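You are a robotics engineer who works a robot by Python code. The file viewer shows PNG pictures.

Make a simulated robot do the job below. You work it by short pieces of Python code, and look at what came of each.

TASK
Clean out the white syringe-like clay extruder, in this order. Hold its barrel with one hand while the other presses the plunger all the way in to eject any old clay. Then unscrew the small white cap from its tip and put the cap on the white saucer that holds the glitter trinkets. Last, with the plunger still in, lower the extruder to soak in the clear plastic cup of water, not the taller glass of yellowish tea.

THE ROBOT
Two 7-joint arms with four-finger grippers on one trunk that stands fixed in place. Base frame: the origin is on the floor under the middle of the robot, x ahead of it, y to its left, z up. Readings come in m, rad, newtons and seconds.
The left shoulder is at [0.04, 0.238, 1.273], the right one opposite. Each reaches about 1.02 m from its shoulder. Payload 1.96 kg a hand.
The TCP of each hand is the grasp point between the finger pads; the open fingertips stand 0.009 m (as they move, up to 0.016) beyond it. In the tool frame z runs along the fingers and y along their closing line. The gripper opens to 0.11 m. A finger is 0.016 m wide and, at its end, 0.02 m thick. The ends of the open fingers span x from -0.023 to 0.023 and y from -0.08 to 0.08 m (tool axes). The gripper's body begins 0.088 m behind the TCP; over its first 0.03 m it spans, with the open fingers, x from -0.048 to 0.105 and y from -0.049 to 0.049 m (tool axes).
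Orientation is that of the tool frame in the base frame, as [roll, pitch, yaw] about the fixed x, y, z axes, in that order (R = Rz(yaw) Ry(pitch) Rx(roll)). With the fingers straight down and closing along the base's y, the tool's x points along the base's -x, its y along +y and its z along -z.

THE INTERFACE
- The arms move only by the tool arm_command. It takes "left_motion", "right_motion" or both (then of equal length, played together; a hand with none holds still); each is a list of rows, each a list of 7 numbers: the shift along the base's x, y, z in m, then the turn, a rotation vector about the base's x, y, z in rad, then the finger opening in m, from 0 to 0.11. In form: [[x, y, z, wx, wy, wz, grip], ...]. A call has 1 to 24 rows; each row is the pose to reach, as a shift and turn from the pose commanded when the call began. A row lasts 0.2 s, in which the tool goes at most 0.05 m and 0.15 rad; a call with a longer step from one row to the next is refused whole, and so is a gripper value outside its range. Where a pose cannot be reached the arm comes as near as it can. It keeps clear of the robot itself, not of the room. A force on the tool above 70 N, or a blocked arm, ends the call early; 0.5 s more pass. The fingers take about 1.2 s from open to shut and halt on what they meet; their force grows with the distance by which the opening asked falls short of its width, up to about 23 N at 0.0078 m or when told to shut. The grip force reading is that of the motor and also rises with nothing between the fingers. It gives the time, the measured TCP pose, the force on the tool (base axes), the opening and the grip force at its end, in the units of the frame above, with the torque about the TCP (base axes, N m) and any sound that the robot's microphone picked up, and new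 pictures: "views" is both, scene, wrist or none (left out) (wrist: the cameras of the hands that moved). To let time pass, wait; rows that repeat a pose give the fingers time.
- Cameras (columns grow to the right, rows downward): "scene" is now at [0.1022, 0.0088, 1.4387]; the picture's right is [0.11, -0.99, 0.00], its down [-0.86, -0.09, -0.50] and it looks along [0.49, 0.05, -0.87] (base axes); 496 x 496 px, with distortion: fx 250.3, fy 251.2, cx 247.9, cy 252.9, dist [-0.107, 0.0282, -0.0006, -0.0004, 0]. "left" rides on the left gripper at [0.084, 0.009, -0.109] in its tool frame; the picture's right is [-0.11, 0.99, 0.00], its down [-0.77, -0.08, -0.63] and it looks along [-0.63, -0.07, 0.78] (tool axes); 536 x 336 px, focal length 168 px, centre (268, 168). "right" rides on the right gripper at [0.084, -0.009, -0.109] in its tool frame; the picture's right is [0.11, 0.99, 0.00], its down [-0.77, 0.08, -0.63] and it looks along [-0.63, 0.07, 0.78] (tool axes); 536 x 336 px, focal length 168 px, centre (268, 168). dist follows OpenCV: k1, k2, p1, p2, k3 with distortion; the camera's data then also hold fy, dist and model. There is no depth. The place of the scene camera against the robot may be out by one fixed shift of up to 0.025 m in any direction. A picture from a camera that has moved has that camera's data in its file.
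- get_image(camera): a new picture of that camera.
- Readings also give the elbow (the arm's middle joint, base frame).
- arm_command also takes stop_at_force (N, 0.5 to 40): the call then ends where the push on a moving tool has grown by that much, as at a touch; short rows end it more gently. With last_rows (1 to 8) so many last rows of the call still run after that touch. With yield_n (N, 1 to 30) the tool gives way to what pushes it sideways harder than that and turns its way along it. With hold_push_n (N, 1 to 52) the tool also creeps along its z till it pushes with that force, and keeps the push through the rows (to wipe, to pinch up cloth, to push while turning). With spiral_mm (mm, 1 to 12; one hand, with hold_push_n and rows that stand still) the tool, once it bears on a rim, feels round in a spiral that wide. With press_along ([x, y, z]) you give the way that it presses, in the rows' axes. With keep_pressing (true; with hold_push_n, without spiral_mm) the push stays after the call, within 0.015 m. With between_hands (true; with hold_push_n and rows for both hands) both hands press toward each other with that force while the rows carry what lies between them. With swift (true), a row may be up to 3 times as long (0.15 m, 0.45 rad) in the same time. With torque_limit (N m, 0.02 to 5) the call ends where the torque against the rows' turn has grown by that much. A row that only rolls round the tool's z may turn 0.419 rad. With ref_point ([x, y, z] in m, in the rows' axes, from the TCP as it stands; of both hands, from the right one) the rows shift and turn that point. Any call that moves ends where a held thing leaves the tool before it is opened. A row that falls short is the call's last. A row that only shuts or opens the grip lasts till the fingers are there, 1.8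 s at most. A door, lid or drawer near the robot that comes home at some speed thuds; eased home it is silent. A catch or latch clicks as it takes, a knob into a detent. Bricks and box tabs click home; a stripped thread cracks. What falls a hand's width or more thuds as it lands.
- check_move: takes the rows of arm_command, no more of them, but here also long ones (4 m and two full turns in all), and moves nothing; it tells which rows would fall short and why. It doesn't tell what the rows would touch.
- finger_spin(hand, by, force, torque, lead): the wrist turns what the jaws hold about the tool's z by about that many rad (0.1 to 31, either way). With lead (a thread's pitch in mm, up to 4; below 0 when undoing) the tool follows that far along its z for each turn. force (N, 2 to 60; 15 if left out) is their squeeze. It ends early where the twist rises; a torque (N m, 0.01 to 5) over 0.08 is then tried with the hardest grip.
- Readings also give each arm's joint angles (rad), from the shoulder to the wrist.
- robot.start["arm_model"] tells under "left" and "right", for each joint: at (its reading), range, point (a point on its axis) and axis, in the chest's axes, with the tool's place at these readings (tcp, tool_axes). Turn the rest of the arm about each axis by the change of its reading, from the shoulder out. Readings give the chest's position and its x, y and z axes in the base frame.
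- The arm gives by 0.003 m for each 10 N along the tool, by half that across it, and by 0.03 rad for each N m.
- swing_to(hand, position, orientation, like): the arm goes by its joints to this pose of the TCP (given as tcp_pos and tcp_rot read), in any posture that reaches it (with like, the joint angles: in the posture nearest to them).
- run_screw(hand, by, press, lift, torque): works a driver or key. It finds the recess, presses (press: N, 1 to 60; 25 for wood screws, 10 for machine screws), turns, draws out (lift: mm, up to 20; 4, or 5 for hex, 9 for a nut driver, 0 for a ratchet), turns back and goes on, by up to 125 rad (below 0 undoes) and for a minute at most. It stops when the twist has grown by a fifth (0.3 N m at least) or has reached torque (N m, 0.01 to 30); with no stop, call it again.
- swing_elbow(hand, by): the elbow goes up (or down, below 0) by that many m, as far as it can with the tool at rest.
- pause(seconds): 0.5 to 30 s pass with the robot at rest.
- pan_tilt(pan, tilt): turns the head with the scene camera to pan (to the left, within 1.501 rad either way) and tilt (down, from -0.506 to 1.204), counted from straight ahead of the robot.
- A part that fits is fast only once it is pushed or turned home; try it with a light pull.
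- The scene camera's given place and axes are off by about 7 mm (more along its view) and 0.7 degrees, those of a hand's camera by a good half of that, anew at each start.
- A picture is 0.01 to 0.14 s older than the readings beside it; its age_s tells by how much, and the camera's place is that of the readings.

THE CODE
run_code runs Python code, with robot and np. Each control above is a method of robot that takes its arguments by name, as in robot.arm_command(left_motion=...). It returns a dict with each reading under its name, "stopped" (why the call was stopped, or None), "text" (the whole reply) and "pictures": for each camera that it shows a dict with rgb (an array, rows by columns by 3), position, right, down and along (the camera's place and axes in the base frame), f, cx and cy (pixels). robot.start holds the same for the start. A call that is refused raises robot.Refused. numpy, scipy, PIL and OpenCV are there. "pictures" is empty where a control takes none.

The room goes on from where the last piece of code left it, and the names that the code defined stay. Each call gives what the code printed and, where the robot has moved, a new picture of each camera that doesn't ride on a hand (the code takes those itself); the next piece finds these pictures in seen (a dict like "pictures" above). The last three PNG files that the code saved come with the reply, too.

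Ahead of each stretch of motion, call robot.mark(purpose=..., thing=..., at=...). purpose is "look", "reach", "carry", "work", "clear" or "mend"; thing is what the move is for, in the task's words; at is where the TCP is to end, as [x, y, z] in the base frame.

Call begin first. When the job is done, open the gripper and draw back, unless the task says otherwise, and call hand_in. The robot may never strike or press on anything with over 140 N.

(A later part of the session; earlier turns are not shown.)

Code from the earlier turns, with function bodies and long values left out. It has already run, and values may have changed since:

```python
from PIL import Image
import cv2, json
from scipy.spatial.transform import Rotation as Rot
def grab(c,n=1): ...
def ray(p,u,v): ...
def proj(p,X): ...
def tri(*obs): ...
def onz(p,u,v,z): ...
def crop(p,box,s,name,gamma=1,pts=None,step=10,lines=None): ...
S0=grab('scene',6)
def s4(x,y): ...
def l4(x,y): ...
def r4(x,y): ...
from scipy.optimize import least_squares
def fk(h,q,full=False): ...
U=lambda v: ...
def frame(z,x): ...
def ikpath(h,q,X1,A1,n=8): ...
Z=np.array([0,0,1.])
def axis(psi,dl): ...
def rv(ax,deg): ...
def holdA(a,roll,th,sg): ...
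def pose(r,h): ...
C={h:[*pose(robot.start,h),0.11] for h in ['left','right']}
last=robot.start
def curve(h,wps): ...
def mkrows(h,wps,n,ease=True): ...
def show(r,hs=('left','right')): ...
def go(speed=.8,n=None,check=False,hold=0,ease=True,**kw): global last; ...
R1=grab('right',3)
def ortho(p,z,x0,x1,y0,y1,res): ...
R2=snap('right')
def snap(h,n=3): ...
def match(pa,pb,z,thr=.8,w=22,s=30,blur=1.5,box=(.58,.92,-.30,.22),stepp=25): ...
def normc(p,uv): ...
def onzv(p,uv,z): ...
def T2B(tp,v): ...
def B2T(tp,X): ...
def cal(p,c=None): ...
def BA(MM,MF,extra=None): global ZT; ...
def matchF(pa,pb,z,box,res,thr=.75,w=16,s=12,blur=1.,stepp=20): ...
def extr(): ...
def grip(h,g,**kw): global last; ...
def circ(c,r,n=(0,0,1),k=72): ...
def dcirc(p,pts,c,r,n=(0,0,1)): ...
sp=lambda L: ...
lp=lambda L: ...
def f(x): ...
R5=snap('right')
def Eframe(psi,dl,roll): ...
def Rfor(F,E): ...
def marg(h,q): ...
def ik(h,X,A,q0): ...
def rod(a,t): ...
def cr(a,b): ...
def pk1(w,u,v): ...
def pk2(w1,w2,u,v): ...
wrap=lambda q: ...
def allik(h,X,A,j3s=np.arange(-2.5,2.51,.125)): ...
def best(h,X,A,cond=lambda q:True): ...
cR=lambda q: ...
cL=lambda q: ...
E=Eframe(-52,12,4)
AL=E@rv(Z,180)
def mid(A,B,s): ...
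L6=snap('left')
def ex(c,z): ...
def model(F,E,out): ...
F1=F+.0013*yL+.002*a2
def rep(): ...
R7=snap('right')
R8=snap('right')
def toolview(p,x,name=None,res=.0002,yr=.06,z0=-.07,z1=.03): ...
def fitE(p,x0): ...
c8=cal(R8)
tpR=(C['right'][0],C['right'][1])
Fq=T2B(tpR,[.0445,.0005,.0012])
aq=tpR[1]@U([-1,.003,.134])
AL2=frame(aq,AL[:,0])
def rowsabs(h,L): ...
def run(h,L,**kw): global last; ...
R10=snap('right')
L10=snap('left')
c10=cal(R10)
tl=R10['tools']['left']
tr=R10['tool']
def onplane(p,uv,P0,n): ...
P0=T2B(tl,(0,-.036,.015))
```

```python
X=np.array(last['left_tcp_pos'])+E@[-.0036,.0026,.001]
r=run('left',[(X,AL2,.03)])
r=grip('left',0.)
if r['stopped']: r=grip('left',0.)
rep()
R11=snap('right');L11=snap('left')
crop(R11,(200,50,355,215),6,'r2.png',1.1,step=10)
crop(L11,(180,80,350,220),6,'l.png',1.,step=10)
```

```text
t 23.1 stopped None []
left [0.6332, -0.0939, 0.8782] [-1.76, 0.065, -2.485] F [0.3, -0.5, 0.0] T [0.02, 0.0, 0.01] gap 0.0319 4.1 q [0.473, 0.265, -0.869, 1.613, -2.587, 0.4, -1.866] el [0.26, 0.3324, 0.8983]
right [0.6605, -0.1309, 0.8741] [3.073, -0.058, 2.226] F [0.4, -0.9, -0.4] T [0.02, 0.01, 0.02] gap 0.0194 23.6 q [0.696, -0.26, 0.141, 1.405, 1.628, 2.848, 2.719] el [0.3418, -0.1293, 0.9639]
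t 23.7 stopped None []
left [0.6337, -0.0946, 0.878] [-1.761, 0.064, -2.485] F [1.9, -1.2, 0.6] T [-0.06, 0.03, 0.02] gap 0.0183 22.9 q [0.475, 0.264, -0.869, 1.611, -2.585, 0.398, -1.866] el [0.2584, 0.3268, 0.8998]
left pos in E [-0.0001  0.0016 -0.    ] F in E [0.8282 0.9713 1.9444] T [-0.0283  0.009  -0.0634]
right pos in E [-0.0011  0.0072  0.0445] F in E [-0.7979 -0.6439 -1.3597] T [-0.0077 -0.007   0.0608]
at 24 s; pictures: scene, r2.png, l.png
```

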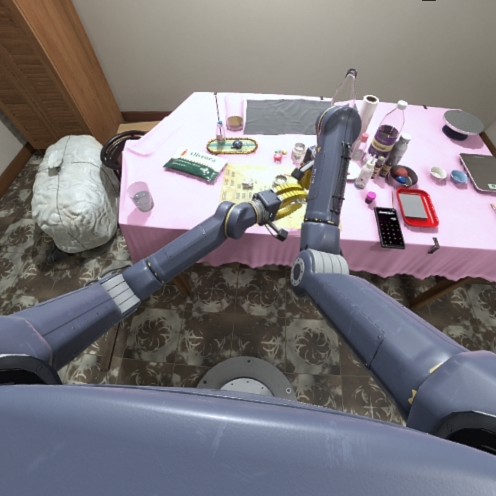

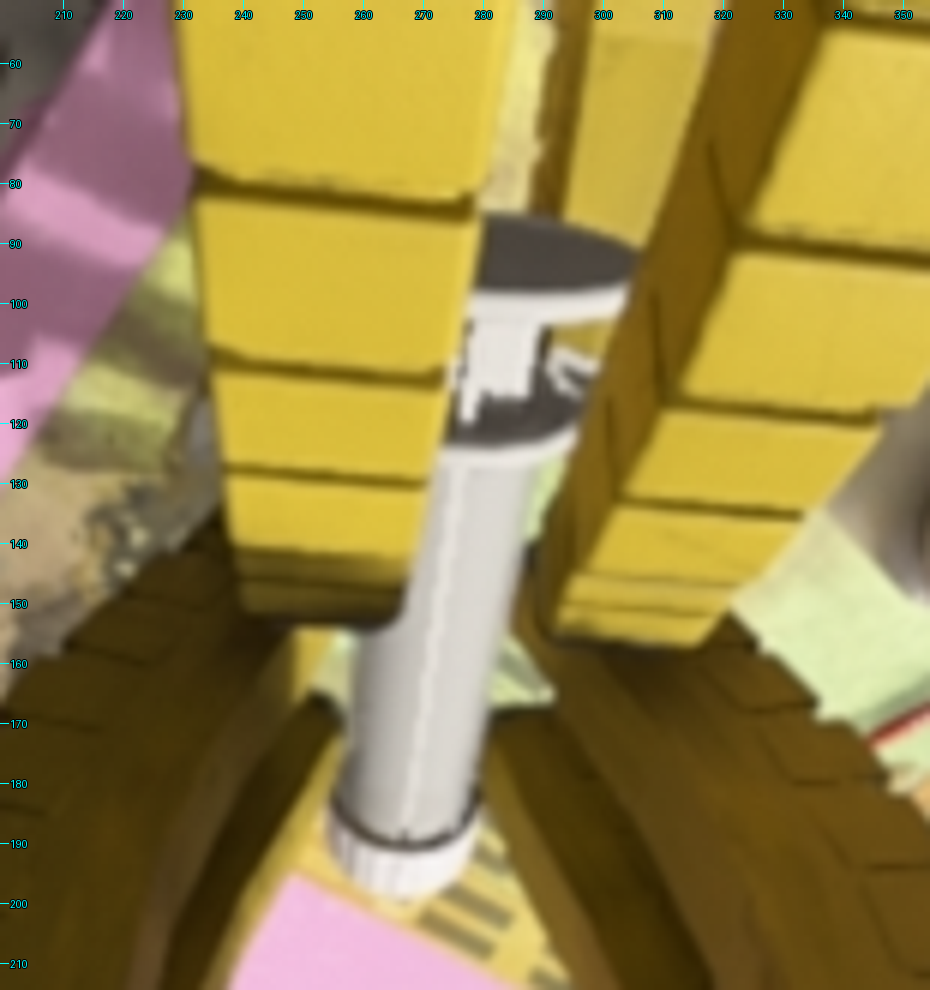

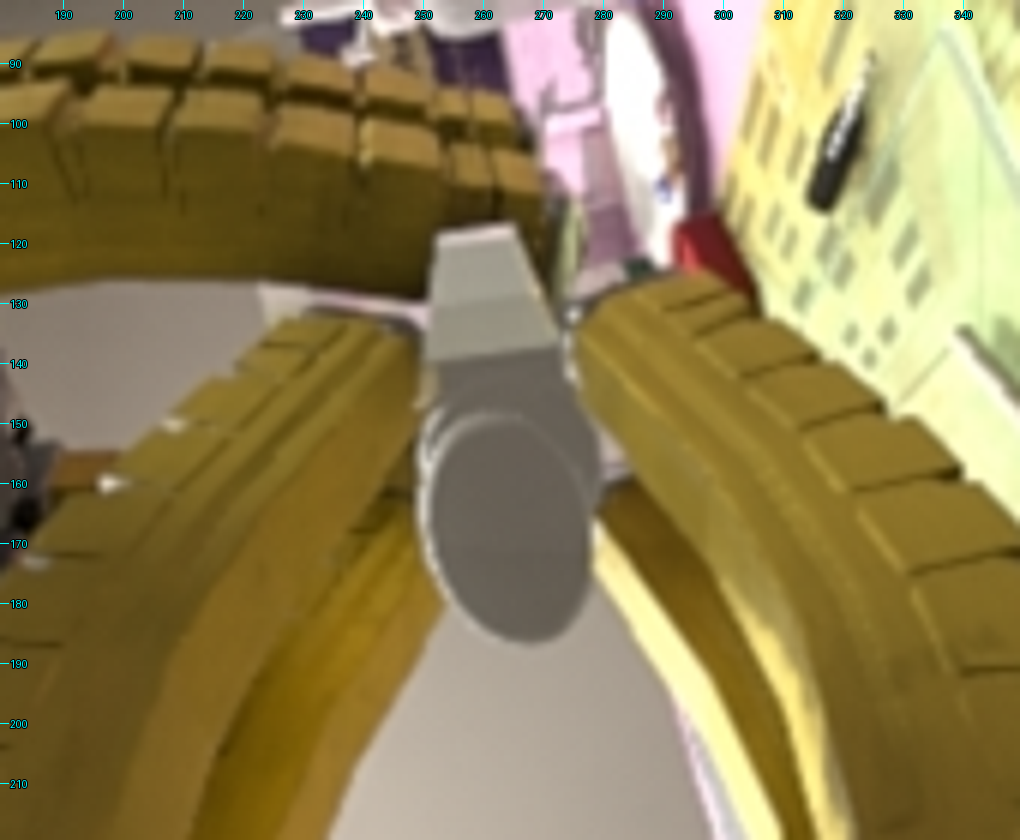

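```python
qR=np.array(last['right_joint angles']); qL=np.array(last['left_joint angles'])
XL0,AL0,_=C['left']; XR0,AR0,_=C['right']
for psi,dl in [(-90,0),(-85,-10),(-90,-15)]:
    Fu=np.array([.63,-.01,.94]); Eu=Eframe(psi,dl,0); au=Eu[:,2]; ALu=Eu@rv(Z,180)
    print(psi,dl,'L',*ikpath('left',qL,Fu,ALu,5))
    for nm,x in [('up',[0,0,1]),('upback',[-1,0,1]),('back',[-1,0,0])]:
        ARu=frame(-au,x); print('  ',nm,*ikpath('right',qR,Fu+au*.14,ARu,8))
for m,q,e in allik('right',Fu+axis(-90,0)*.09,frame([0,1,0],[-1,0,0]),np.arange(-2,.6,.25)):
    if q[5]>0: print(np.round(m,2),q,e)
```

```text
-90 0 L [ 0.5796  0.3562 -0.6255  1.4829 -1.5707  1.1096 -3.002 ] [0.0157 0.1982]
   up [ 1.4891 -0.0747  2.5656  1.1829  0.5901  2.8623  2.2532] [0.0235 0.0663]
   upback [ 0.6577 -0.1692  0.7232  1.2333  2.8623  2.8623  2.6967] [0.0285 0.1318]
   back [ 0.6577 -0.1692  0.7232  1.2333  2.8623  2.8623  1.9114] [0.0232 0.1263]
-85 -10 L [ 1.0964  0.4868 -1.7796  1.2321 -2.3692 -1.0737 -0.6066] [0.     0.0003]
   up [ 1.5675 -0.1247  2.4809  1.1894  0.6768  2.673   2.461 ] [0.0266 0.0698]
   upback [ 1.5695 -0.1222  2.4868  1.1894  0.6803  2.6625  1.6855] [0.0245 0.1121]
   back [ 0.6961 -0.099   0.5403  1.2428  2.8623  2.8623  1.9896] [0.0228 0.1259]
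-90 -15 L [ 0.451   0.2444 -0.4324  1.4919 -1.5707  1.1406 -3.002 ] [0.026  0.3268]
   up [ 1.6322 -0.2051  2.4219  1.3915  0.7887  2.5988  2.4705] [0.0367 0.1156]
   upback [ 0.6377 -0.1156  0.4974  1.4431  2.8623  2.8623  2.8675] [0.0295 0.1443]
   back [ 0.6376 -0.1156  0.4974  1.4432  2.8623  2.8623  2.0996] [0.0149 0.0993]
0.57 [ 1.2689  0.6218 -2.      1.2242  0.0595  1.2348  2.0302] [ 0.3962 -0.4722  1.1487]
0.81 [ 1.1463  0.6527 -1.75    1.2242 -0.1586  1.1898  2.1918] [ 0.3761 -0.4818  1.1157]
0.66 [ 1.0195  0.6582 -1.5     1.2242 -0.3899  1.1818  2.3452] [ 0.3568 -0.4834  1.0821]
0.52 [ 0.8944  0.6384 -1.25    1.2242 -0.6328  1.2106  2.485 ] [ 0.3384 -0.4773  1.048 ]
0.4 [ 0.777   0.5925 -1.      1.2242 -0.887   1.2775  2.6043] [ 0.3212 -0.4629  1.0137]
0.31 [ 0.6741  0.5194 -0.75    1.2242 -1.1539  1.3858  2.6942] [ 0.3058 -0.4389  0.9803]
0.26 [ 0.5927  0.4186 -0.5     1.2242 -1.4369  1.539   2.744 ] [ 0.2937 -0.4043  0.9496]
0.26 [ 0.54    0.2931 -0.25    1.2242 -1.7425  1.7389  2.7403] [ 0.2867 -0.3589  0.9251]
0.33 [ 0.5218  0.1512  0.      1.2242 -2.0819  1.9842  2.667 ] [ 0.2869 -0.3055  0.9113]
0.39 [ 0.54    0.006   0.25    1.2242 -2.4752  2.2739  2.5025] [ 0.2951 -0.2498  0.911 ]
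-0.11 [ 0.5927 -0.1276  0.5     1.2242 -2.9731  2.6309  2.1989] [ 0.3105 -0.1983  0.9245]
at 24 s; pictures: none, as the robot has not moved
```

```python
Fu=np.array([.62,-.03,.94]); Eu=Eframe(-82,0,30); au=Eu[:,2]; ALu=Eu@rv(Z,180)
print('L',*ikpath('left',qL,Fu,ALu,6))
Xpre=Fu+au*.20
for m,q,e in allik('right',Xpre,frame(-au,[0,0,1]),np.arange(-2,.6,.25)):
    if q[5]<0: print(np.round(m,2),q,e)
Xs=np.array([.60,-.26,.97])
qs,e=ikpath('right',qR,Xs,AR0,4); print(qs,e)
for th in [30,50]:
    qs,e=ikpath('right',qR,Xs,rv([0,-1,0],th)@AR0,5); print(th,qs,e)
```

```text
L [ 1.1602  0.5281 -1.8111  1.4165 -2.4698 -0.7281 -1.2408] [0.     0.0002]
0.57 [ 1.2352  0.6048 -2.      0.7833 -2.2652 -1.8932  1.5475] [ 0.3955 -0.4657  1.1355]
0.39 [ 1.1517  0.6262 -1.75    0.7833 -2.4713 -1.8713  1.6268] [ 0.3827 -0.4718  1.1149]
0.2 [ 1.0646  0.63   -1.5     0.7833 -2.6632 -1.8741  1.7183] [ 0.371  -0.4729  1.0933]
0.02 [ 0.979   0.6162 -1.25    0.7833 -2.8432 -1.9013  1.8202] [ 0.3607 -0.469   1.0711]
-0.15 [ 0.8995  0.5848 -1.      0.7833 -3.0122 -1.9541  1.9321] [ 0.3522 -0.4599  1.049 ]
-0.25 [ 0.8309  0.5363 -0.75    0.7833  3.1136 -2.0348  2.0544] [ 0.3459 -0.4456  1.0277]
-0.11 [ 0.7778  0.4718 -0.5     0.7833  2.971  -2.1473  2.189 ] [ 0.3425 -0.4259  1.0084]
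0.01 [ 0.7441  0.394  -0.25    0.7833  2.8505 -2.2971  2.3399] [ 0.3426 -0.4012  0.9928]
0.1 [ 0.7326  0.3076  0.      0.7833  2.7673 -2.495   2.5192] [ 0.3468 -0.3729  0.9826]
0.08 [ 0.7441  0.2187  0.25    0.7833  2.7741 -2.7855  2.7761] [ 0.3551 -0.3429  0.9793]
[ 0.8376 -0.4014  0.6301  1.7094  1.053   2.8623  2.0376] [0.033  0.1117]
30 [ 0.5216 -0.2236  0.3236  2.0966  1.817   2.7466  2.481 ] [0.0001 0.0004]
50 [ 0.3698 -0.3248  0.4147  2.2212  2.4838  2.0401  2.8625] [0.     0.0003]
at 24 s; pictures: none, as the robot has not moved
```

```python
def best2(h,X,A,cond,j3s):
    o=[(min(marg(h,q)[[0,2,3,4,5]].min(),marg(h,q)[1]+.15,abs(q[5])-.3),q,e) for m,q,e in allik(h,X,A,j3s) if cond(q)]
    return max(o,key=lambda t:t[0]) if o else (-9,np.zeros(7),np.zeros(3))
res=[]
import time; t0=time.time()
for x in [.6,.68]:
 for y in [-.14,-.05,.05]:
  for psi in [-70,-85,-100,-115]:
   for dl in [-15,-30,-45,-60]:
    for zw in [.87,.95]:
      au=axis(psi,dl); Fu=np.array([x,y,zw+.228*au[2]])
      b=best2('right',Fu+au*.08,frame(-au,Z),lambda q:q[5]>0 and q[4]>0,np.arange(-.5,1.6,.25))
      if b[0]<0: continue
      b1=best2('right',Fu+au*.13,frame(-au,Z),lambda q:q[5]>0 and q[4]>0,np.arange(-.5,1.6,.25))
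      l=best2('left',Fu,frame(au,[-1,0,0]),lambda q:q[5]>0 and q[4]<1,np.arange(-2,.6,.25))
      res.append((min(b[0],b1[0],l[0]),Fu,psi,dl,b,l))
res.sort(key=lambda t:-t[0]); print(time.time()-t0)
for t in res[:16]: print(np.round(t[0],2),t[1:4],'\n   R',t[4][1],t[4][2],'\n   L',t[5][1],t[5][2])
```

```text
0.26613354682922363
-0.04 (array([0.6   , 0.05  , 1.1112]), -115, -45) 
   R [ 0.8651 -0.0109 -0.25    2.025   2.7851  2.8282 -1.3956] [ 0.3977 -0.2259  1.0115] 
   L [ 0.9501  0.393  -1.25    1.0927 -0.3326  1.8982  1.9069] [0.3885 0.3782 1.0378]
-0.09 (array([0.68 , 0.05 , 0.984]), -85, -30) 
   R [ 0.8445 -0.1878  0.25    1.2564  2.7827  2.7552 -2.46  ] [ 0.3876 -0.1643  1.0083] 
   L [ 0.9693  0.3882 -1.5     0.8665 -0.051   1.6052  1.9666] [0.3895 0.3747 1.0371]
-0.11 (array([0.6   , 0.05  , 1.0675]), -115, -60) 
   R [ 0.9828  0.0746 -0.5     1.8896  2.8211  2.8564 -1.2993] [ 0.4244 -0.256   1.0528] 
   L [ 0.7708  0.2244 -1.      0.9211 -0.4876  2.1155  1.8069] [0.3578 0.3091 0.9726]
-0.21 (array([0.68 , 0.05 , 1.064]), -100, -30) 
   R [ 0.8159 -0.2554  0.25    1.6098  2.6874  2.791  -2.1606] [ 0.3754 -0.135   1.0026] 
   L [ 1.1854  0.3616 -1.75    0.8222 -0.0494  1.8762  1.8832] [0.4321 0.3638 1.1087]
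-0.23 (array([ 0.68 , -0.05 ,  0.929]), -85, -15) 
   R [ 0.8128 -0.0566  0.5     0.9894  2.8053  2.8529 -2.8367] [ 0.3816 -0.2297  0.9908] 
   L [ 0.968   0.2792 -1.5     0.8553 -0.1289  1.2712  2.1039] [0.3994 0.328  1.0296]
-9 (array([ 0.68  , -0.05  ,  1.0312]), -100, -45) 
   R [ 0.8531  0.054   0.      1.5848  2.8479  2.8114 -2.049 ] [ 0.3948 -0.2628  1.0084] 
   L [0. 0. 0. 0. 0. 0. 0.] [0. 0. 0.]
-9 (array([ 0.68 , -0.05 ,  0.929]), -115, -15) 
   R [ 0.5959 -0.3675  0.75    1.6587  2.8419  2.545  -2.3894] [ 0.2965 -0.101   0.9391] 
   L [0. 0. 0. 0. 0. 0. 0.] [0. 0. 0.]
-9 (array([ 0.68 , -0.05 ,  0.984]), -115, -30) 
   R [ 0.6686 -0.3036  0.5     1.7962  2.4381  2.8473 -2.3725] [ 0.3276 -0.1217  0.957 ] 
   L [0. 0. 0. 0. 0. 0. 0.] [0. 0. 0.]
-9 (array([ 0.68  , -0.05  ,  1.0312]), -115, -45) 
   R [ 0.7708  0.0209  0.      1.7908  2.8105  2.6908 -1.7192] [ 0.3721 -0.2481  0.9797] 
   L [0. 0. 0. 0. 0. 0. 0.] [0. 0. 0.]
-9 (array([0.68 , 0.05 , 0.929]), -70, -15) 
   R [ 1.1616 -0.1147  1.      0.2782  2.3453  2.5207 -2.9673] [ 0.4535 -0.216   1.1142] 
   L [ 0.5113  0.2893 -0.5     1.1669 -1.0426  1.109   2.6844] [0.2752 0.3488 0.9144]
-9 (array([0.68  , 0.05  , 1.0312]), -100, -45) 
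   R [ 0.8542 -0.1572  0.      1.5685  2.6598  2.7795 -2.0333] [ 0.3914 -0.1696  1.0119] 
   L [ 1.109   0.1433 -2.      0.4536  0.0436  2.4398  1.5161] [0.43   0.2711 1.0647]
-9 (array([0.68 , 0.05 , 0.984]), -115, -30) 
   R [ 0.5871 -0.3457  0.25    1.7979  2.8199  2.3795 -1.8404] [ 0.299  -0.0967  0.9429] 
   L [0. 0. 0. 0. 0. 0. 0.] [0. 0. 0.]
-9 (array([0.68 , 0.05 , 1.064]), -115, -30) 
   R [ 0.716  -0.359   0.25    1.8483  2.6123  2.6355 -1.915 ] [ 0.3381 -0.0911  0.9803] 
   L [0. 0. 0. 0. 0. 0. 0.] [0. 0. 0.]
-9 (array([0.68  , 0.05  , 1.0312]), -115, -45) 
   R [ 0.7682 -0.2259  0.      1.7636  2.5199  2.7153 -1.8049] [ 0.3636 -0.1398  0.9869] 
   L [0. 0. 0. 0. 0. 0. 0.] [0. 0. 0.]
at 24 s; pictures: none, as the robot has not moved
```

```python
res=[]
cN=lambda q:q[5]<0 and q[4]>0
for x in [.6,.64,.68]:
 for y in [-.1,-.03,.05]:
  for psi in [-80,-90,-100]:
   for dl in [0,-10,-20,-30]:
    for zw in [.89,.95]:
      au=axis(psi,dl); Fu=np.array([x,y,zw+.228*au[2]])
      b=best2('right',Fu+au*.08,frame(-au,Z),cN,np.arange(-1,1.1,.25))
      if b[0]<0: continue
      b1=best2('right',Fu+au*.17,frame(-au,Z),cN,np.arange(-1,1.1,.25))
      l=best2('left',Fu,frame(au,[-1,0,0]),lambda q:q[5]>0 and q[4]<1,np.arange(-.75,.6,.25))
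      res.append((min(b[0],b1[0],l[0]),Fu,psi,dl,b,l))
res.sort(key=lambda t:-t[0])
for t in res[:10]: print(np.round(t[0],2),t[1:4],'\n   R',t[4][1],t[4][2],'\n   L',t[5][1],t[5][2])
c1,c2,c6,cs=cal(R1),cal(R2),cal(R7),cal(S0)
pS=[(260+x/11-.5,135+y/11-.5) for x,y in [(812,335),(850,282),(1040,308),(1100,372),(1000,484),(900,462),(835,405)]]
p2=[(x/2.6-.5,y/2.6-.5) for x,y in [(108,335),(125,302),(170,296),(250,312),(330,352),(395,450),(350,468),(280,458),(150,392)]]
s=least_squares(lambda x:np.r_[dcirc(cs,pS,x[:3],x[3]),dcirc(c2,p2,x[:3],x[3])],[.88,-.3,.78,.05],x_scale=.01); SAU=s.x; print('saucer',SAU,s.fun)
for th in [25,32,40]:
    print(th,best2('right',[.87,-.3,.79],holdA(axis(-5,0),0,th,-1),cN,np.arange(-1,1.1,.25)))
```

```text
0.79 (array([0.64 , 0.05 , 0.968]), -100, -20) 
   R [ 0.6176  0.3772 -0.5     1.655   1.9031 -1.3433  2.6813] [ 0.3054 -0.3871  0.9507] 
   L [ 0.7598  0.2914 -0.75    0.852  -1.0891  1.8219  2.2866] [0.3541 0.3432 0.9787]
0.78 (array([0.68 , 0.05 , 1.064]), -100, -30) 
   R [ 0.9947  0.4582 -0.75    1.6098  1.9657 -1.3763  2.9523] [ 0.3945 -0.4144  1.0727] 
   L [ 0.8635  0.2589 -0.75    0.8222 -0.9046  1.8143  2.3244] [0.3854 0.3292 1.0107]
0.76 (array([0.68 , 0.05 , 1.028]), -100, -20) 
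   R [ 0.7598  0.3552 -0.5     1.5724  1.9537 -1.4061  2.7505] [ 0.3507 -0.3779  0.9893] 
   L [ 0.8725  0.2739 -0.75    0.7978 -1.0698  1.8206  2.3616] [0.3867 0.3357 1.0147]
0.76 (array([0.64  , 0.05  , 0.9296]), -100, -10) 
   R [ 0.5235  0.3666 -0.5     1.5168  2.0844 -1.2017  2.3127] [ 0.2747 -0.3827  0.9258] 
   L [ 0.7655  0.3006 -0.75    0.837  -1.2411  1.7963  2.3377] [0.3551 0.3472 0.9812]
0.75 (array([0.6   , 0.05  , 0.9296]), -100, -10) 
   R [ 0.4465  0.4059 -0.5     1.6563  2.0356 -1.1551  2.3597] [ 0.2446 -0.399   0.9142] 
   L [ 0.6676  0.3771 -0.75    1.067  -1.172   1.6555  2.4454] [0.319  0.3797 0.9594]
0.75 (array([0.64  , 0.05  , 0.9896]), -100, -10) 
   R [ 0.5792  0.3958 -0.5     1.6207  2.0502 -1.1993  2.4723] [ 0.2913 -0.3948  0.9431] 
   L [ 0.7772  0.3671 -0.75    1.0373 -1.1533  1.6549  2.5306] [0.3527 0.3755 0.9908]
0.75 (array([0.68  , 0.05  , 0.9896]), -100, -10) 
   R [ 0.6532  0.3536 -0.5     1.4694  2.0994 -1.2462  2.4123] [ 0.3188 -0.3772  0.9576] 
   L [ 0.8786  0.2824 -0.75    0.7809 -1.2335  1.8138  2.4029] [0.3876 0.3394 1.0174]
0.73 (array([0.64 , 0.05 , 1.028]), -100, -20) 
   R [ 0.8114  0.538  -0.75    1.7221  1.9732 -1.1077  2.7282] [ 0.3408 -0.4463  1.022 ] 
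   L [ 0.7727  0.3562 -0.75    1.0495 -0.9852  1.654   2.4714] [0.3524 0.3709 0.9883]
0.72 (array([0.64 , 0.05 , 1.004]), -100, -30) 
   R [ 0.8538  0.4942 -0.75    1.7263  1.8741 -1.3036  2.9289] [ 0.3577 -0.4289  1.0292] 
   L [ 0.7514  0.2752 -0.75    0.8736 -0.9366  1.8351  2.242 ] [0.3527 0.3363 0.9749]
0.71 (array([0.6   , 0.05  , 0.9896]), -100, -10) 
   R [ 0.5085  0.4356 -0.5     1.7587  1.9992 -1.1546  2.5264] [ 0.2641 -0.4112  0.9319] 
   L [ 0.6936  0.4348 -0.75    1.2343 -1.1008  1.5333  2.6139] [0.3214 0.4037 0.9736]
saucer [ 0.8963 -0.306   0.7767  0.0549] [0.329  0.3562 0.2384 0.2385 0.3819 0.3642 0.8345 0.1784 0.1617 0.305  0.1578 0.1263 0.3826 0.1479 0.3714 0.0631]
25 (np.float64(0.2904227248510658), array([ 1.1323,  0.1872, -1.    ,  0.3253,  1.1627, -1.0284,  0.4997]), array([ 0.4461, -0.2939,  1.1034]))
32 (np.float64(0.593320235964657), array([ 1.0346,  0.2991, -1.    ,  0.6282,  0.9986, -0.9952,  0.6992]), array([ 0.4198, -0.3426,  1.0692]))
40 (np.float64(0.7074443251905717), array([ 0.8135,  0.156 , -0.25  ,  0.7863,  0.4382, -1.0314,  0.4718]), array([ 0.3808, -0.2996,  0.9962]))
at 24 s; pictures: none, as the robot has not moved
```

```python
Fu=np.array([.645,.025,.975]); Eu=Eframe(-88,-12,65); au=Eu[:,2]; ALu=Eu@rv(Z,180)
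for m,q,e in allik('left',Fu,ALu,np.arange(-1.5,0,.25)):
    if q[5]>0: print('L',np.round(m,2),q,e)
Xpre=Fu+au*.19
HP=np.array([(0,0,.016),(.023,.05,.01),(-.023,-.05,.01),(.023,-.05,.01),(-.023,.05,.01),(.105,0,-.09),(0,0,-.228)])
for xdir in [(-1,0,0),(-1,0,1)]:
  for m,q,e in allik('right',Xpre,frame(-au,xdir),np.arange(-.75,.3,.25)):
    if cN(q): print(xdir,np.round(m,2),q,e)
ARu=frame(-au,(-1,0,1))
qe=[q for m,q,e in allik('right',Xpre,ARu,[-.25]) if cN(q)][0]
for Xs,th in [((.66,-.2,.95),10),((.70,-.2,.97),35),((.70,-.19,1.0),55)]:
    As=rv([0,-1,0],th)@rv(Z,20)@AR0
    qs,e=ikpath('right',qR,Xs,As,5); print(th,qs,e)
    for s in np.linspace(0,1,9):
        X,A,pp=fk('right',qs+(qe-qs)*s,True); print('    ',X,A[:,2],'cam',X+A@HP[5],'wrist',pp[5])
```

```text
L 0.93 [ 1.0104  0.5275 -1.5     1.1892 -0.1535  1.1635  1.0676] [0.3793 0.432  1.0639]
L 0.91 [ 0.8895  0.5066 -1.25    1.1892 -0.4118  1.1578  1.2324] [0.3591 0.425  1.0288]
L 0.86 [ 0.7762  0.4587 -1.      1.1892 -0.6896  1.1969  1.383 ] [0.3395 0.4087 0.9946]
L 0.78 [ 0.6771  0.383  -0.75    1.1892 -0.9818  1.2841  1.5057] [0.3214 0.3822 0.9627]
L 0.68 [ 0.5989  0.2805 -0.5     1.1892 -1.285   1.4208  1.5861] [0.3063 0.345  0.9355]
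L 0.56 [ 0.5485  0.1553 -0.25    1.1892 -1.5992  1.6048  1.6114] [0.2961 0.2981 0.9166]
(-1, 0, 0) 0.18 [ 0.8336  0.6371 -0.75    1.2914  2.6824 -1.5043  0.6305] [ 0.3297 -0.484   1.0438]
(-1, 0, 0) 0.31 [ 0.7459  0.5357 -0.5     1.2914  2.5552 -1.6769  0.7892] [ 0.3252 -0.4511  1.0083]
(-1, 0, 0) 0.41 [ 0.6888  0.4065 -0.25    1.2914  2.4563 -1.9004  0.957 ] [ 0.3253 -0.4063  0.9781]
(-1, 0, 0) 0.46 [ 0.669   0.2568  0.      1.2914  2.4013 -2.1823  1.1447] [ 0.3315 -0.3513  0.9588]
(-1, 0, 0) 0.31 [ 0.6888  0.1009  0.25    1.2914  2.4328 -2.5479  1.391 ] [ 0.3442 -0.2916  0.9552]
(-1, 0, 1) 0.18 [ 0.8336  0.6371 -0.75    1.2914  2.6824 -1.5043  1.4016] [ 0.3297 -0.484   1.0438]
(-1, 0, 1) 0.31 [ 0.7459  0.5357 -0.5     1.2914  2.5552 -1.6769  1.5603] [ 0.3252 -0.4511  1.0083]
(-1, 0, 1) 0.41 [ 0.6888  0.4065 -0.25    1.2914  2.4563 -1.9004  1.7281] [ 0.3253 -0.4063  0.9781]
(-1, 0, 1) 0.46 [ 0.669   0.2568  0.      1.2914  2.4013 -2.1823  1.9158] [ 0.3315 -0.3513  0.9588]
(-1, 0, 1) 0.31 [ 0.6888  0.1009  0.25    1.2914  2.4328 -2.5479  2.162 ] [ 0.3442 -0.2916  0.9552]
10 [ 0.797  -0.4014  0.4767  1.6292  1.3132  2.8256  1.9754] [0.0001 0.0005]
     [ 0.6601 -0.2     0.9499] [ 0.162   0.0902 -0.9827] cam [ 0.5574 -0.1517  1.029 ] wrist [ 0.6232 -0.2206  1.1738]
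     [ 0.683  -0.3297  0.9712] [ 0.2146 -0.4141 -0.8846] cam [ 0.564  -0.2796  1.0206] wrist [ 0.6342 -0.2354  1.1727]
     [ 0.7359 -0.4212  1.0489] [ 0.4043 -0.7515 -0.5214] cam [ 0.6035 -0.3884  1.0715] wrist [ 0.6438 -0.25    1.1676]
     [ 0.7975 -0.4404  1.1507] [ 0.6385 -0.7688 -0.0342] cam [ 0.6595 -0.4383  1.1586] wrist [ 0.6521 -0.2652  1.1585]
     [ 0.8419 -0.3855  1.2326] [ 0.8046 -0.4535  0.3833] cam [ 0.7077 -0.4176  1.2415] wrist [ 0.6586 -0.2822  1.1453]
     [ 0.8488 -0.2864  1.2596] [0.8147 0.0671 0.576 ] cam [ 0.7266 -0.3467  1.2832] wrist [ 0.6632 -0.3016  1.1283]
     [ 0.8111 -0.1902  1.2202] [0.6406 0.5898 0.4917] cam [ 0.7057 -0.2669  1.2665] wrist [ 0.6652 -0.3246  1.1082]
     [ 0.7382 -0.1406  1.1287] [0.3253 0.9266 0.1887] cam [ 0.6505 -0.2212  1.1989] wrist [ 0.6641 -0.3517  1.0857]
     [ 0.6515 -0.1607  1.0145] [-0.0341  0.9776 -0.2079] cam [ 0.5793 -0.236   1.1053] wrist [ 0.6593 -0.3834  1.0619]
35 [ 0.6034 -0.1679  0.1297  1.804   2.2499  2.2566  2.7517] [0.     0.0002]
     [ 0.7  -0.2   0.97] [ 0.5617  0.0905 -0.8224] cam [ 0.5735 -0.1517  0.9984] wrist [ 0.572  -0.2206  1.1573]
     [ 0.7583 -0.2883  1.0086] [ 0.7453 -0.2572 -0.6151] cam [ 0.6263 -0.2567  0.9818] wrist [ 0.5885 -0.2297  1.1487]
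     [ 0.8034 -0.3368  1.0842] [ 0.876  -0.4191 -0.2385] cam [ 0.6791 -0.348   1.0246] wrist [ 0.6038 -0.2413  1.1385]
     [ 0.8279 -0.3344  1.1671] [ 0.9222 -0.3441  0.1764] cam [ 0.7192 -0.395   1.1066] wrist [ 0.6178 -0.256   1.1269]
     [ 0.828  -0.2878  1.2266] [ 0.8682 -0.0605  0.4926] cam [ 0.7366 -0.386   1.1928] wrist [ 0.6303 -0.274   1.1143]
     [ 0.8043 -0.2191  1.2402] [0.7173 0.336  0.6105] cam [ 0.7264 -0.3331  1.2471] wrist [ 0.6409 -0.2956  1.1011]
     [ 0.7614 -0.1581  1.2009] [0.4911 0.7153 0.4973] cam [ 0.6902 -0.2672  1.2472] wrist [ 0.6496 -0.321   1.0876]
     [ 0.7072 -0.1327  1.1183] [0.2256 0.9549 0.1928] cam [ 0.6368 -0.2254  1.193 ] wrist [ 0.6558 -0.3503  1.0744]
     [ 0.6515 -0.1607  1.0145] [-0.0341  0.9776 -0.2079] cam [ 0.5793 -0.236   1.1053] wrist [ 0.6593 -0.3834  1.0619]
55 [ 0.4828 -0.2894  0.1993  1.9686  2.5123  1.7807  2.8566] [0.     0.0003]
     [ 0.7  -0.19  1.  ] [ 0.809   0.0906 -0.5807] cam [ 0.5715 -0.1418  0.9834] wrist [ 0.5157 -0.2107  1.1323]
     [ 0.7511 -0.2588  1.0511] [ 0.9227 -0.1855 -0.3378] cam [ 0.6334 -0.2345  0.9827] wrist [ 0.5409 -0.2166  1.1281]
     [ 0.7821 -0.2927  1.1263] [ 0.9553 -0.2948  0.0201] cam [ 0.683  -0.3151  1.0326] wrist [ 0.5645 -0.2255  1.1218]
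     [ 0.792  -0.2846  1.2002] [ 0.9024 -0.2027  0.3803] cam [ 0.712  -0.3578  1.1143] wrist [ 0.5864 -0.2384  1.1135]
     [ 0.783  -0.2416  1.2471] [0.7746 0.063  0.6293] cam [ 0.717  -0.352   1.1963] wrist [ 0.6065 -0.256   1.1038]
     [ 0.7594 -0.1832  1.2495] [0.5931 0.4197 0.6871] cam [ 0.6997 -0.3079  1.2462] wrist [ 0.6243 -0.2789  1.093 ]
     [ 0.7267 -0.1354  1.2029] [0.3829 0.7558 0.5312] cam [ 0.6658 -0.2526  1.244 ] wrist [ 0.6395 -0.3076  1.0819]
     [ 0.6895 -0.1227  1.1174] [0.1674 0.9648 0.2026] cam [ 0.6231 -0.2197  1.1902] wrist [ 0.6513 -0.3424  1.0712]
     [ 0.6515 -0.1607  1.0145] [-0.0341  0.9776 -0.2079] cam [ 0.5793 -0.236   1.1053] wrist [ 0.6593 -0.3834  1.0619]
at 24 s; pictures: none, as the robot has not moved
```

```python
def Rcap(Fu,au,beta,roll):
    A=holdA(au,roll,-beta,-1); c=np.array(Fu)+au*.079
    return c-A@np.array([.015,0,.005]),A
res=[]
for cap in [(.72,-.16),(.76,-.16),(.72,-.1),(.76,-.2)]:
  for psi in [-50,-60,-70]:
   for dl in [0,-10,-20,-30]:
    for beta in [20,30,40]:
     for roll in [0,15,30]:
      au=axis(psi,dl); Fu=np.r_[np.array(cap)-au[:2]*.079,max(.89+.228*au[2],.93+.1*au[2])]
      b=best2('right',*Rcap(Fu,au,beta,roll),lambda q:q[5]>0 and q[4]>0 and 0<q[6]<2.9,np.arange(-.25,1.,.125))
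      if b[0]<0: continue
      l=best2('left',Fu,frame(au,np.cross(au,Z)),lambda q:q[5]>0 and q[4]<0,np.arange(-1,.3,.25))
      res.append((min(b[0],l[0]),Fu,psi,dl,beta,roll,b,l))
for be in [20,30,40]:
  rr=sorted([t for t in res if t[4]==be],key=lambda t:-t[0])
  for t in rr[:5]: print(np.round(t[0],2),t[1:6],'\n   R',t[6][1],t[6][2],'\n   L',t[7][1],t[7][2])
```

```text
0.41 (array([ 0.7092, -0.0995,  0.93  ]), -50, 0, 20, 15) 
   R [ 1.0827 -0.1322  0.5     0.7971  2.1211  2.4444  2.8865] [ 0.443  -0.1963  1.093 ] 
   L [ 0.3861 -0.1373 -0.25    1.4017 -2.1275  0.7405 -2.9253] [0.2345 0.1691 0.881 ]
0.41 (array([ 0.7092, -0.0995,  0.93  ]), -50, 0, 20, 30) 
   R [ 0.9574 -0.1325  0.5     1.0268  2.3866  2.3931  2.8507] [ 0.4172 -0.1962  1.0441] 
   L [ 0.3861 -0.1373 -0.25    1.4017 -2.1275  0.7405 -2.9253] [0.2345 0.1691 0.881 ]
0.39 (array([ 0.7205, -0.1316,  0.93  ]), -60, 0, 20, 30) 
   R [ 0.9406 -0.1565  0.625   1.141   2.281   2.3856  2.8917] [ 0.4115 -0.1891  1.0364] 
   L [ 0.498  -0.1488 -0.25    1.2187 -1.9887  0.9008 -3.1402] [0.2768 0.164  0.9059]
0.39 (array([ 0.7123, -0.1031,  0.968 ]), -50, -20, 20, 30) 
   R [ 0.8993 -0.1451  0.25    1.349   2.2964  2.4391  2.8444] [ 0.4038 -0.183   1.026 ] 
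   L [ 0.4127 -0.1577 -0.25    1.2352 -1.3326  0.7188  2.6272] [0.2443 0.1601 0.8877]
0.38 (array([ 0.716 , -0.1076,  1.004 ]), -50, -30, 20, 30) 
   R [ 0.9103 -0.1273  0.125   1.4678  2.2245  2.4815  2.8299] [ 0.4073 -0.1868  1.0304] 
   L [ 0.5091 -0.0566 -0.5     1.1504 -0.6187  0.6938  2.1407] [0.2804 0.1968 0.9032]
0.41 (array([ 0.7092, -0.0995,  0.93  ]), -50, 0, 30, 30) 
   R [ 1.0617 -0.0876  0.625   0.7704  2.3516  2.4202  2.759 ] [ 0.4396 -0.2195  1.0818] 
   L [ 0.3861 -0.1373 -0.25    1.4017 -2.1275  0.7405 -2.9253] [0.2345 0.1691 0.881 ]
0.4 (array([ 0.7205, -0.1316,  0.93  ]), -60, 0, 30, 15) 
   R [ 1.1725 -0.0992  0.875   0.68    1.9163  2.4248  2.8752] [ 0.4565 -0.2204  1.1218] 
   L [ 0.498  -0.1488 -0.25    1.2187 -1.9887  0.9008 -3.1402] [0.2768 0.164  0.9059]
0.4 (array([ 0.7205, -0.1316,  0.93  ]), -60, 0, 30, 30) 
   R [ 0.9926 -0.0712  0.625   0.9376  2.38    2.4415  2.8577] [ 0.4256 -0.2268  1.0545] 
   L [ 0.498  -0.1488 -0.25    1.2187 -1.9887  0.9008 -3.1402] [0.2768 0.164  0.9059]
0.38 (array([ 0.7211, -0.0926,  0.9474]), -60, -10, 30, 30) 
   R [ 0.9581 -0.1676  0.5     1.146   2.2781  2.4752  2.8738] [ 0.4159 -0.1808  1.0454] 
   L [ 0.4906 -0.0871 -0.25    1.1908 -1.6349  0.9027  2.8915] [0.2758 0.1911 0.9009]
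0.37 (array([ 0.7205, -0.0916,  0.93  ]), -60, 0, 30, 30) 
   R [ 1.0172 -0.1802  0.75    0.9752  2.2264  2.4244  2.8249] [ 0.4266 -0.1818  1.0636] 
   L [ 0.4871 -0.0789 -0.25    1.2639 -1.9498  0.9301 -3.1294] [0.2746 0.1947 0.8997]
0.45 (array([ 0.7205, -0.0916,  0.93  ]), -60, 0, 40, 30) 
   R [ 1.0783 -0.0755  0.75    0.7093  2.362   2.4136  2.8351] [ 0.4419 -0.228   1.0859] 
   L [ 0.4871 -0.0789 -0.25    1.2639 -1.9498  0.9301 -3.1294] [0.2746 0.1947 0.8997]
0.4 (array([ 0.7205, -0.1316,  0.93  ]), -60, 0, 40, 30) 
   R [ 1.0974 -0.0028  0.75    0.643   2.3752  2.417   2.8001] [ 0.445  -0.2602  1.0938] 
   L [ 0.498  -0.1488 -0.25    1.2187 -1.9887  0.9008 -3.1402] [0.2768 0.164  0.9059]
0.4 (array([ 0.733 , -0.1258,  0.93  ]), -70, 0, 40, 30) 
   R [ 1.0403 -0.1096  0.875   0.9055  2.2391  2.4642  2.8371] [ 0.4326 -0.2158  1.0684] 
   L [ 0.6673 -0.0027 -0.5     1.0172 -1.5666  0.9339  2.9642] [0.3368 0.2206 0.9444]
0.38 (array([ 0.71  , -0.1004,  0.9474]), -50, -10, 40, 15) 
   R [ 1.2418 -0.0294  0.5     0.4396  2.2627  2.4152  2.9   ] [ 0.4685 -0.2418  1.1585] 
   L [ 0.3886 -0.1413 -0.25    1.3312 -1.7208  0.6785  3.0144] [0.2354 0.1673 0.8818]
0.37 (array([ 0.733 , -0.0858,  0.93  ]), -70, 0, 40, 30) 
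   R [ 1.0304 -0.1809  0.875   0.9516  2.238   2.4332  2.8825] [ 0.4282 -0.1843  1.0659] 
   L [ 0.6552  0.0661 -0.5     1.0615 -1.5361  0.965   2.9659] [0.3328 0.2511 0.9407]
at 24 s; pictures: none, as the robot has not moved
```

```python
Fu=np.array([.715,-.095,.94]); Eu=Eframe(-55,0,-22); au=Eu[:,2]; ALu=Eu@rv(Z,180)
XRu,ARu=Rcap(Fu,au,35,25)
XL0,AL0,_=C['left']; XR0,AR0,_=C['right']
rel0=(AL0.T@(XR0-XL0),AL0.T@AR0); rel1=(ALu.T@(XRu-Fu),ALu.T@ARu)
LL=[];RR=[]
N=11
for s in (1-np.cos(np.linspace(0,np.pi,N+1)[1:]))/2:
    Xl=XL0+(Fu-XL0)*s; Al=mid(AL0,ALu,s); Ar=mid(AR0,ARu,s)
    Xr=Xl+Al@(rel0[0]+(rel1[0]-rel0[0])*s)-Ar[:,2]*.012*np.sin(np.pi*s)
    LL.append((Xl,Al,0.)); RR.append((Xr,Ar,.052 if s<.9 else .044))
def run2(LL,RR,check=False,**kw):
    global last
    M=dict(left_motion=rowsabs('left',LL),right_motion=rowsabs('right',RR))
    if check: print(robot.check_move(**M)['text']); return
    r=robot.arm_command(**M,**kw); last=r
    for h,L in (('left',LL),('right',RR)): C[h]=[np.array(L[-1][0]),L[-1][1],L[-1][2]] if not r['stopped'] else [*pose(r,h),L[-1][2]]
    show(r); return r
t=robot.check_move(left_motion=rowsabs('left',LL),right_motion=rowsabs('right',RR))['text']; print(t,XRu,ARu)
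if 'every row is in reach' in t:
    robot.mark(purpose='reach',thing='small white cap',at=XRu.tolist())
    r=grip('right',.052)
    print(r['left_finger_gap'])
    if not r['stopped'] and r['left_finger_gap']>.012:
        r=run2(LL,RR)
    R12=snap('right');L12=snap('left');S12=snap('scene')
    crop(R12,(170,20,380,215),5,'r2.png',1.1,step=10)
    crop(L12,(180,60,350,220),6,'l.png',1.,step=10)
    crop(S12,(230,110,360,210),8,'s.png',1.3,step=10)
```

```text
every row is in reach [ 0.7706 -0.171   0.9359] [[-0.6684  0.7424 -0.0454]
 [ 0.532   0.5198  0.6684]
 [ 0.5198  0.4226 -0.7424]]
t 24.7 stopped None []
right [0.6602, -0.1307, 0.8741] [3.074, -0.053, 2.226] F [0.0, 0.7, 0.2] T [0.04, 0.02, 0.01] gap 0.0532 2.9 q [0.695, -0.26, 0.14, 1.408, 1.628, 2.843, 2.724] el [0.3418, -0.1293, 0.9639]
0.0061
at 25 s; pictures: scene, r2.png, l.png, s.png
```

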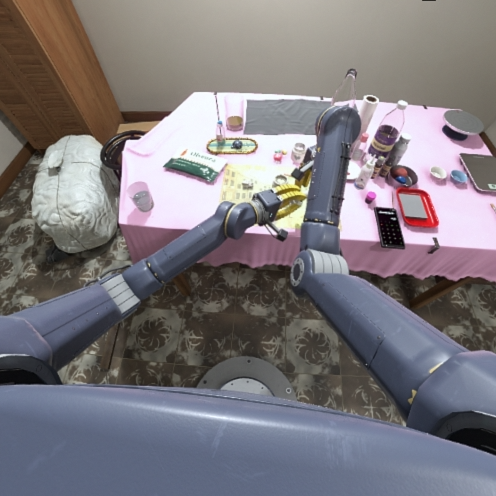

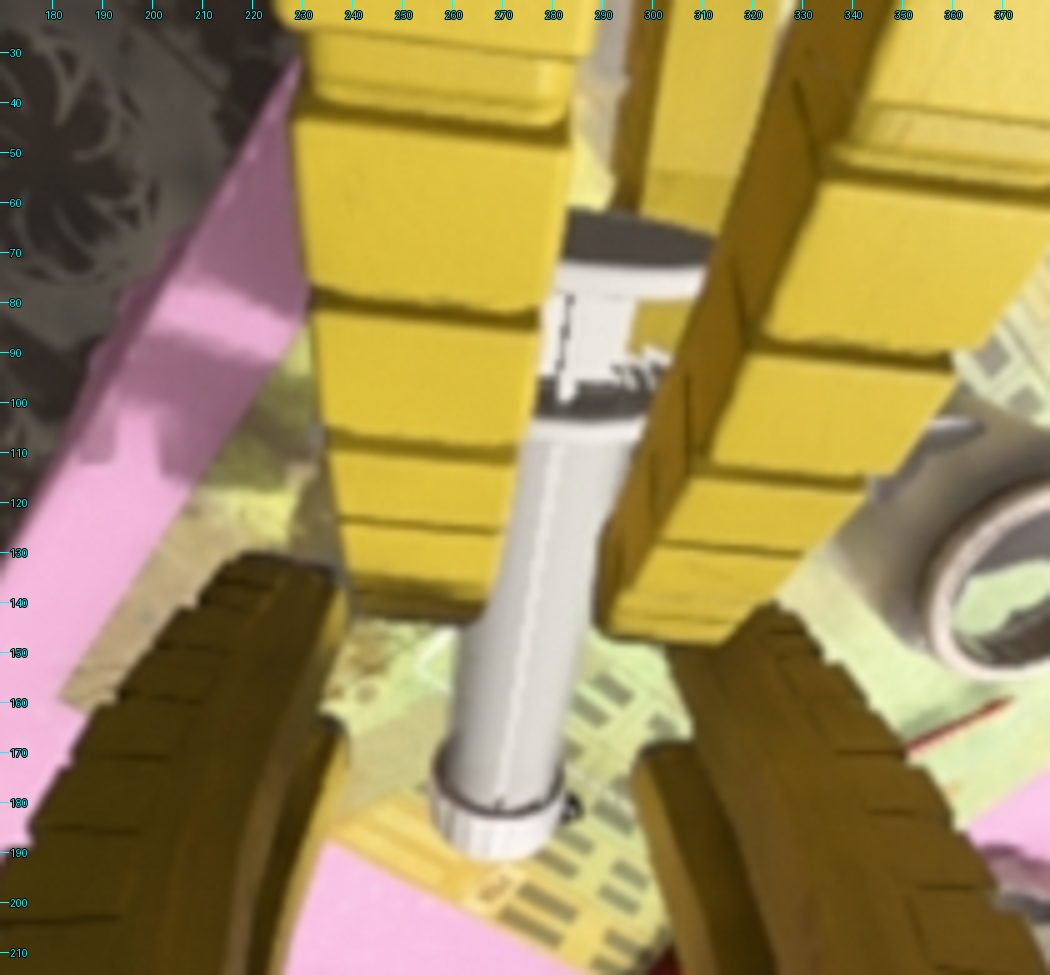

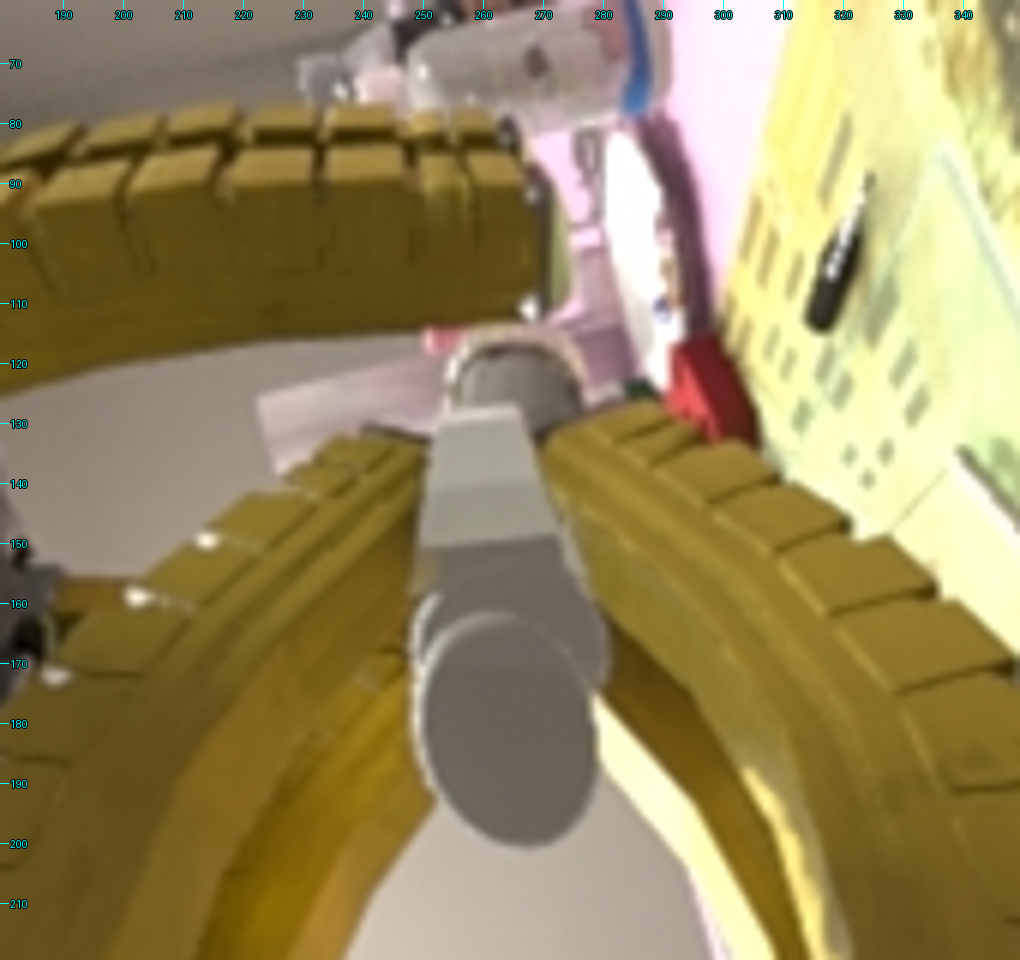

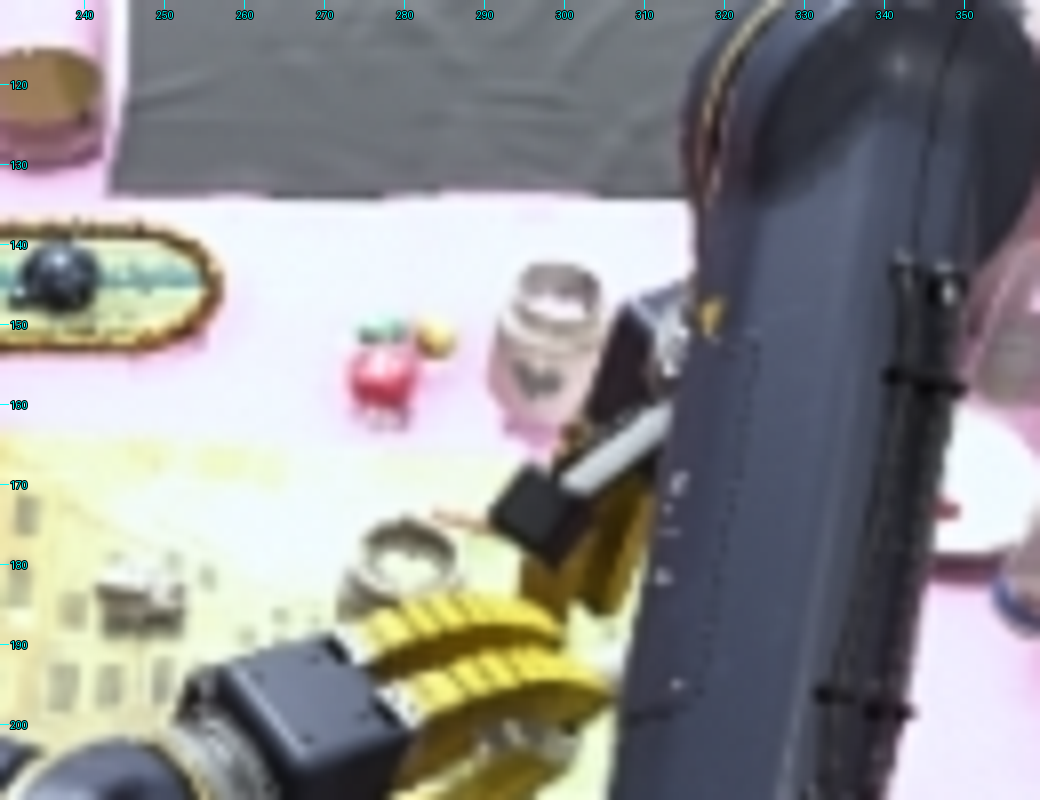

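```python
r=robot.get_image(camera='left'); print(r.keys()); print({k:v for k,v in r.items() if 'finger' in k or k=='time'}); show(last)
R13=snap('right');L13=snap('left')
print(np.abs(R13['rgb']-R12['rgb'])[60:200,250:310].mean(),np.abs(L13['rgb']-L12['rgb'])[110:200,245:285].mean())
crop(R13,(240,50,330,200),7,'r2.png',1.3,step=10)
crop(L13,(230,105,300,210),10,'l.png',1.,step=10)
```

```text
dict_keys(['stopped', 'text', 'taken', 'pictures'])
{}
t 24.7 stopped None []
left [0.6334, -0.0943, 0.8778] [-1.76, 0.063, -2.485] F [-0.1, 0.7, 0.4] T [0.01, 0.02, 0.02] gap 0.0061 21.5 q [0.475, 0.265, -0.869, 1.613, -2.585, 0.4, -1.866] el [0.2557, 0.3315, 0.8962]
right [0.6602, -0.1307, 0.8741] [3.074, -0.053, 2.226] F [0.0, 0.7, 0.2] T [0.04, 0.02, 0.01] gap 0.0532 2.9 q [0.695, -0.26, 0.14, 1.408, 1.628, 2.843, 2.724] el [0.3418, -0.1293, 0.9639]
10.204854497354496 5.161543209876542
at 25 s; pictures: r2.png, l.png
```

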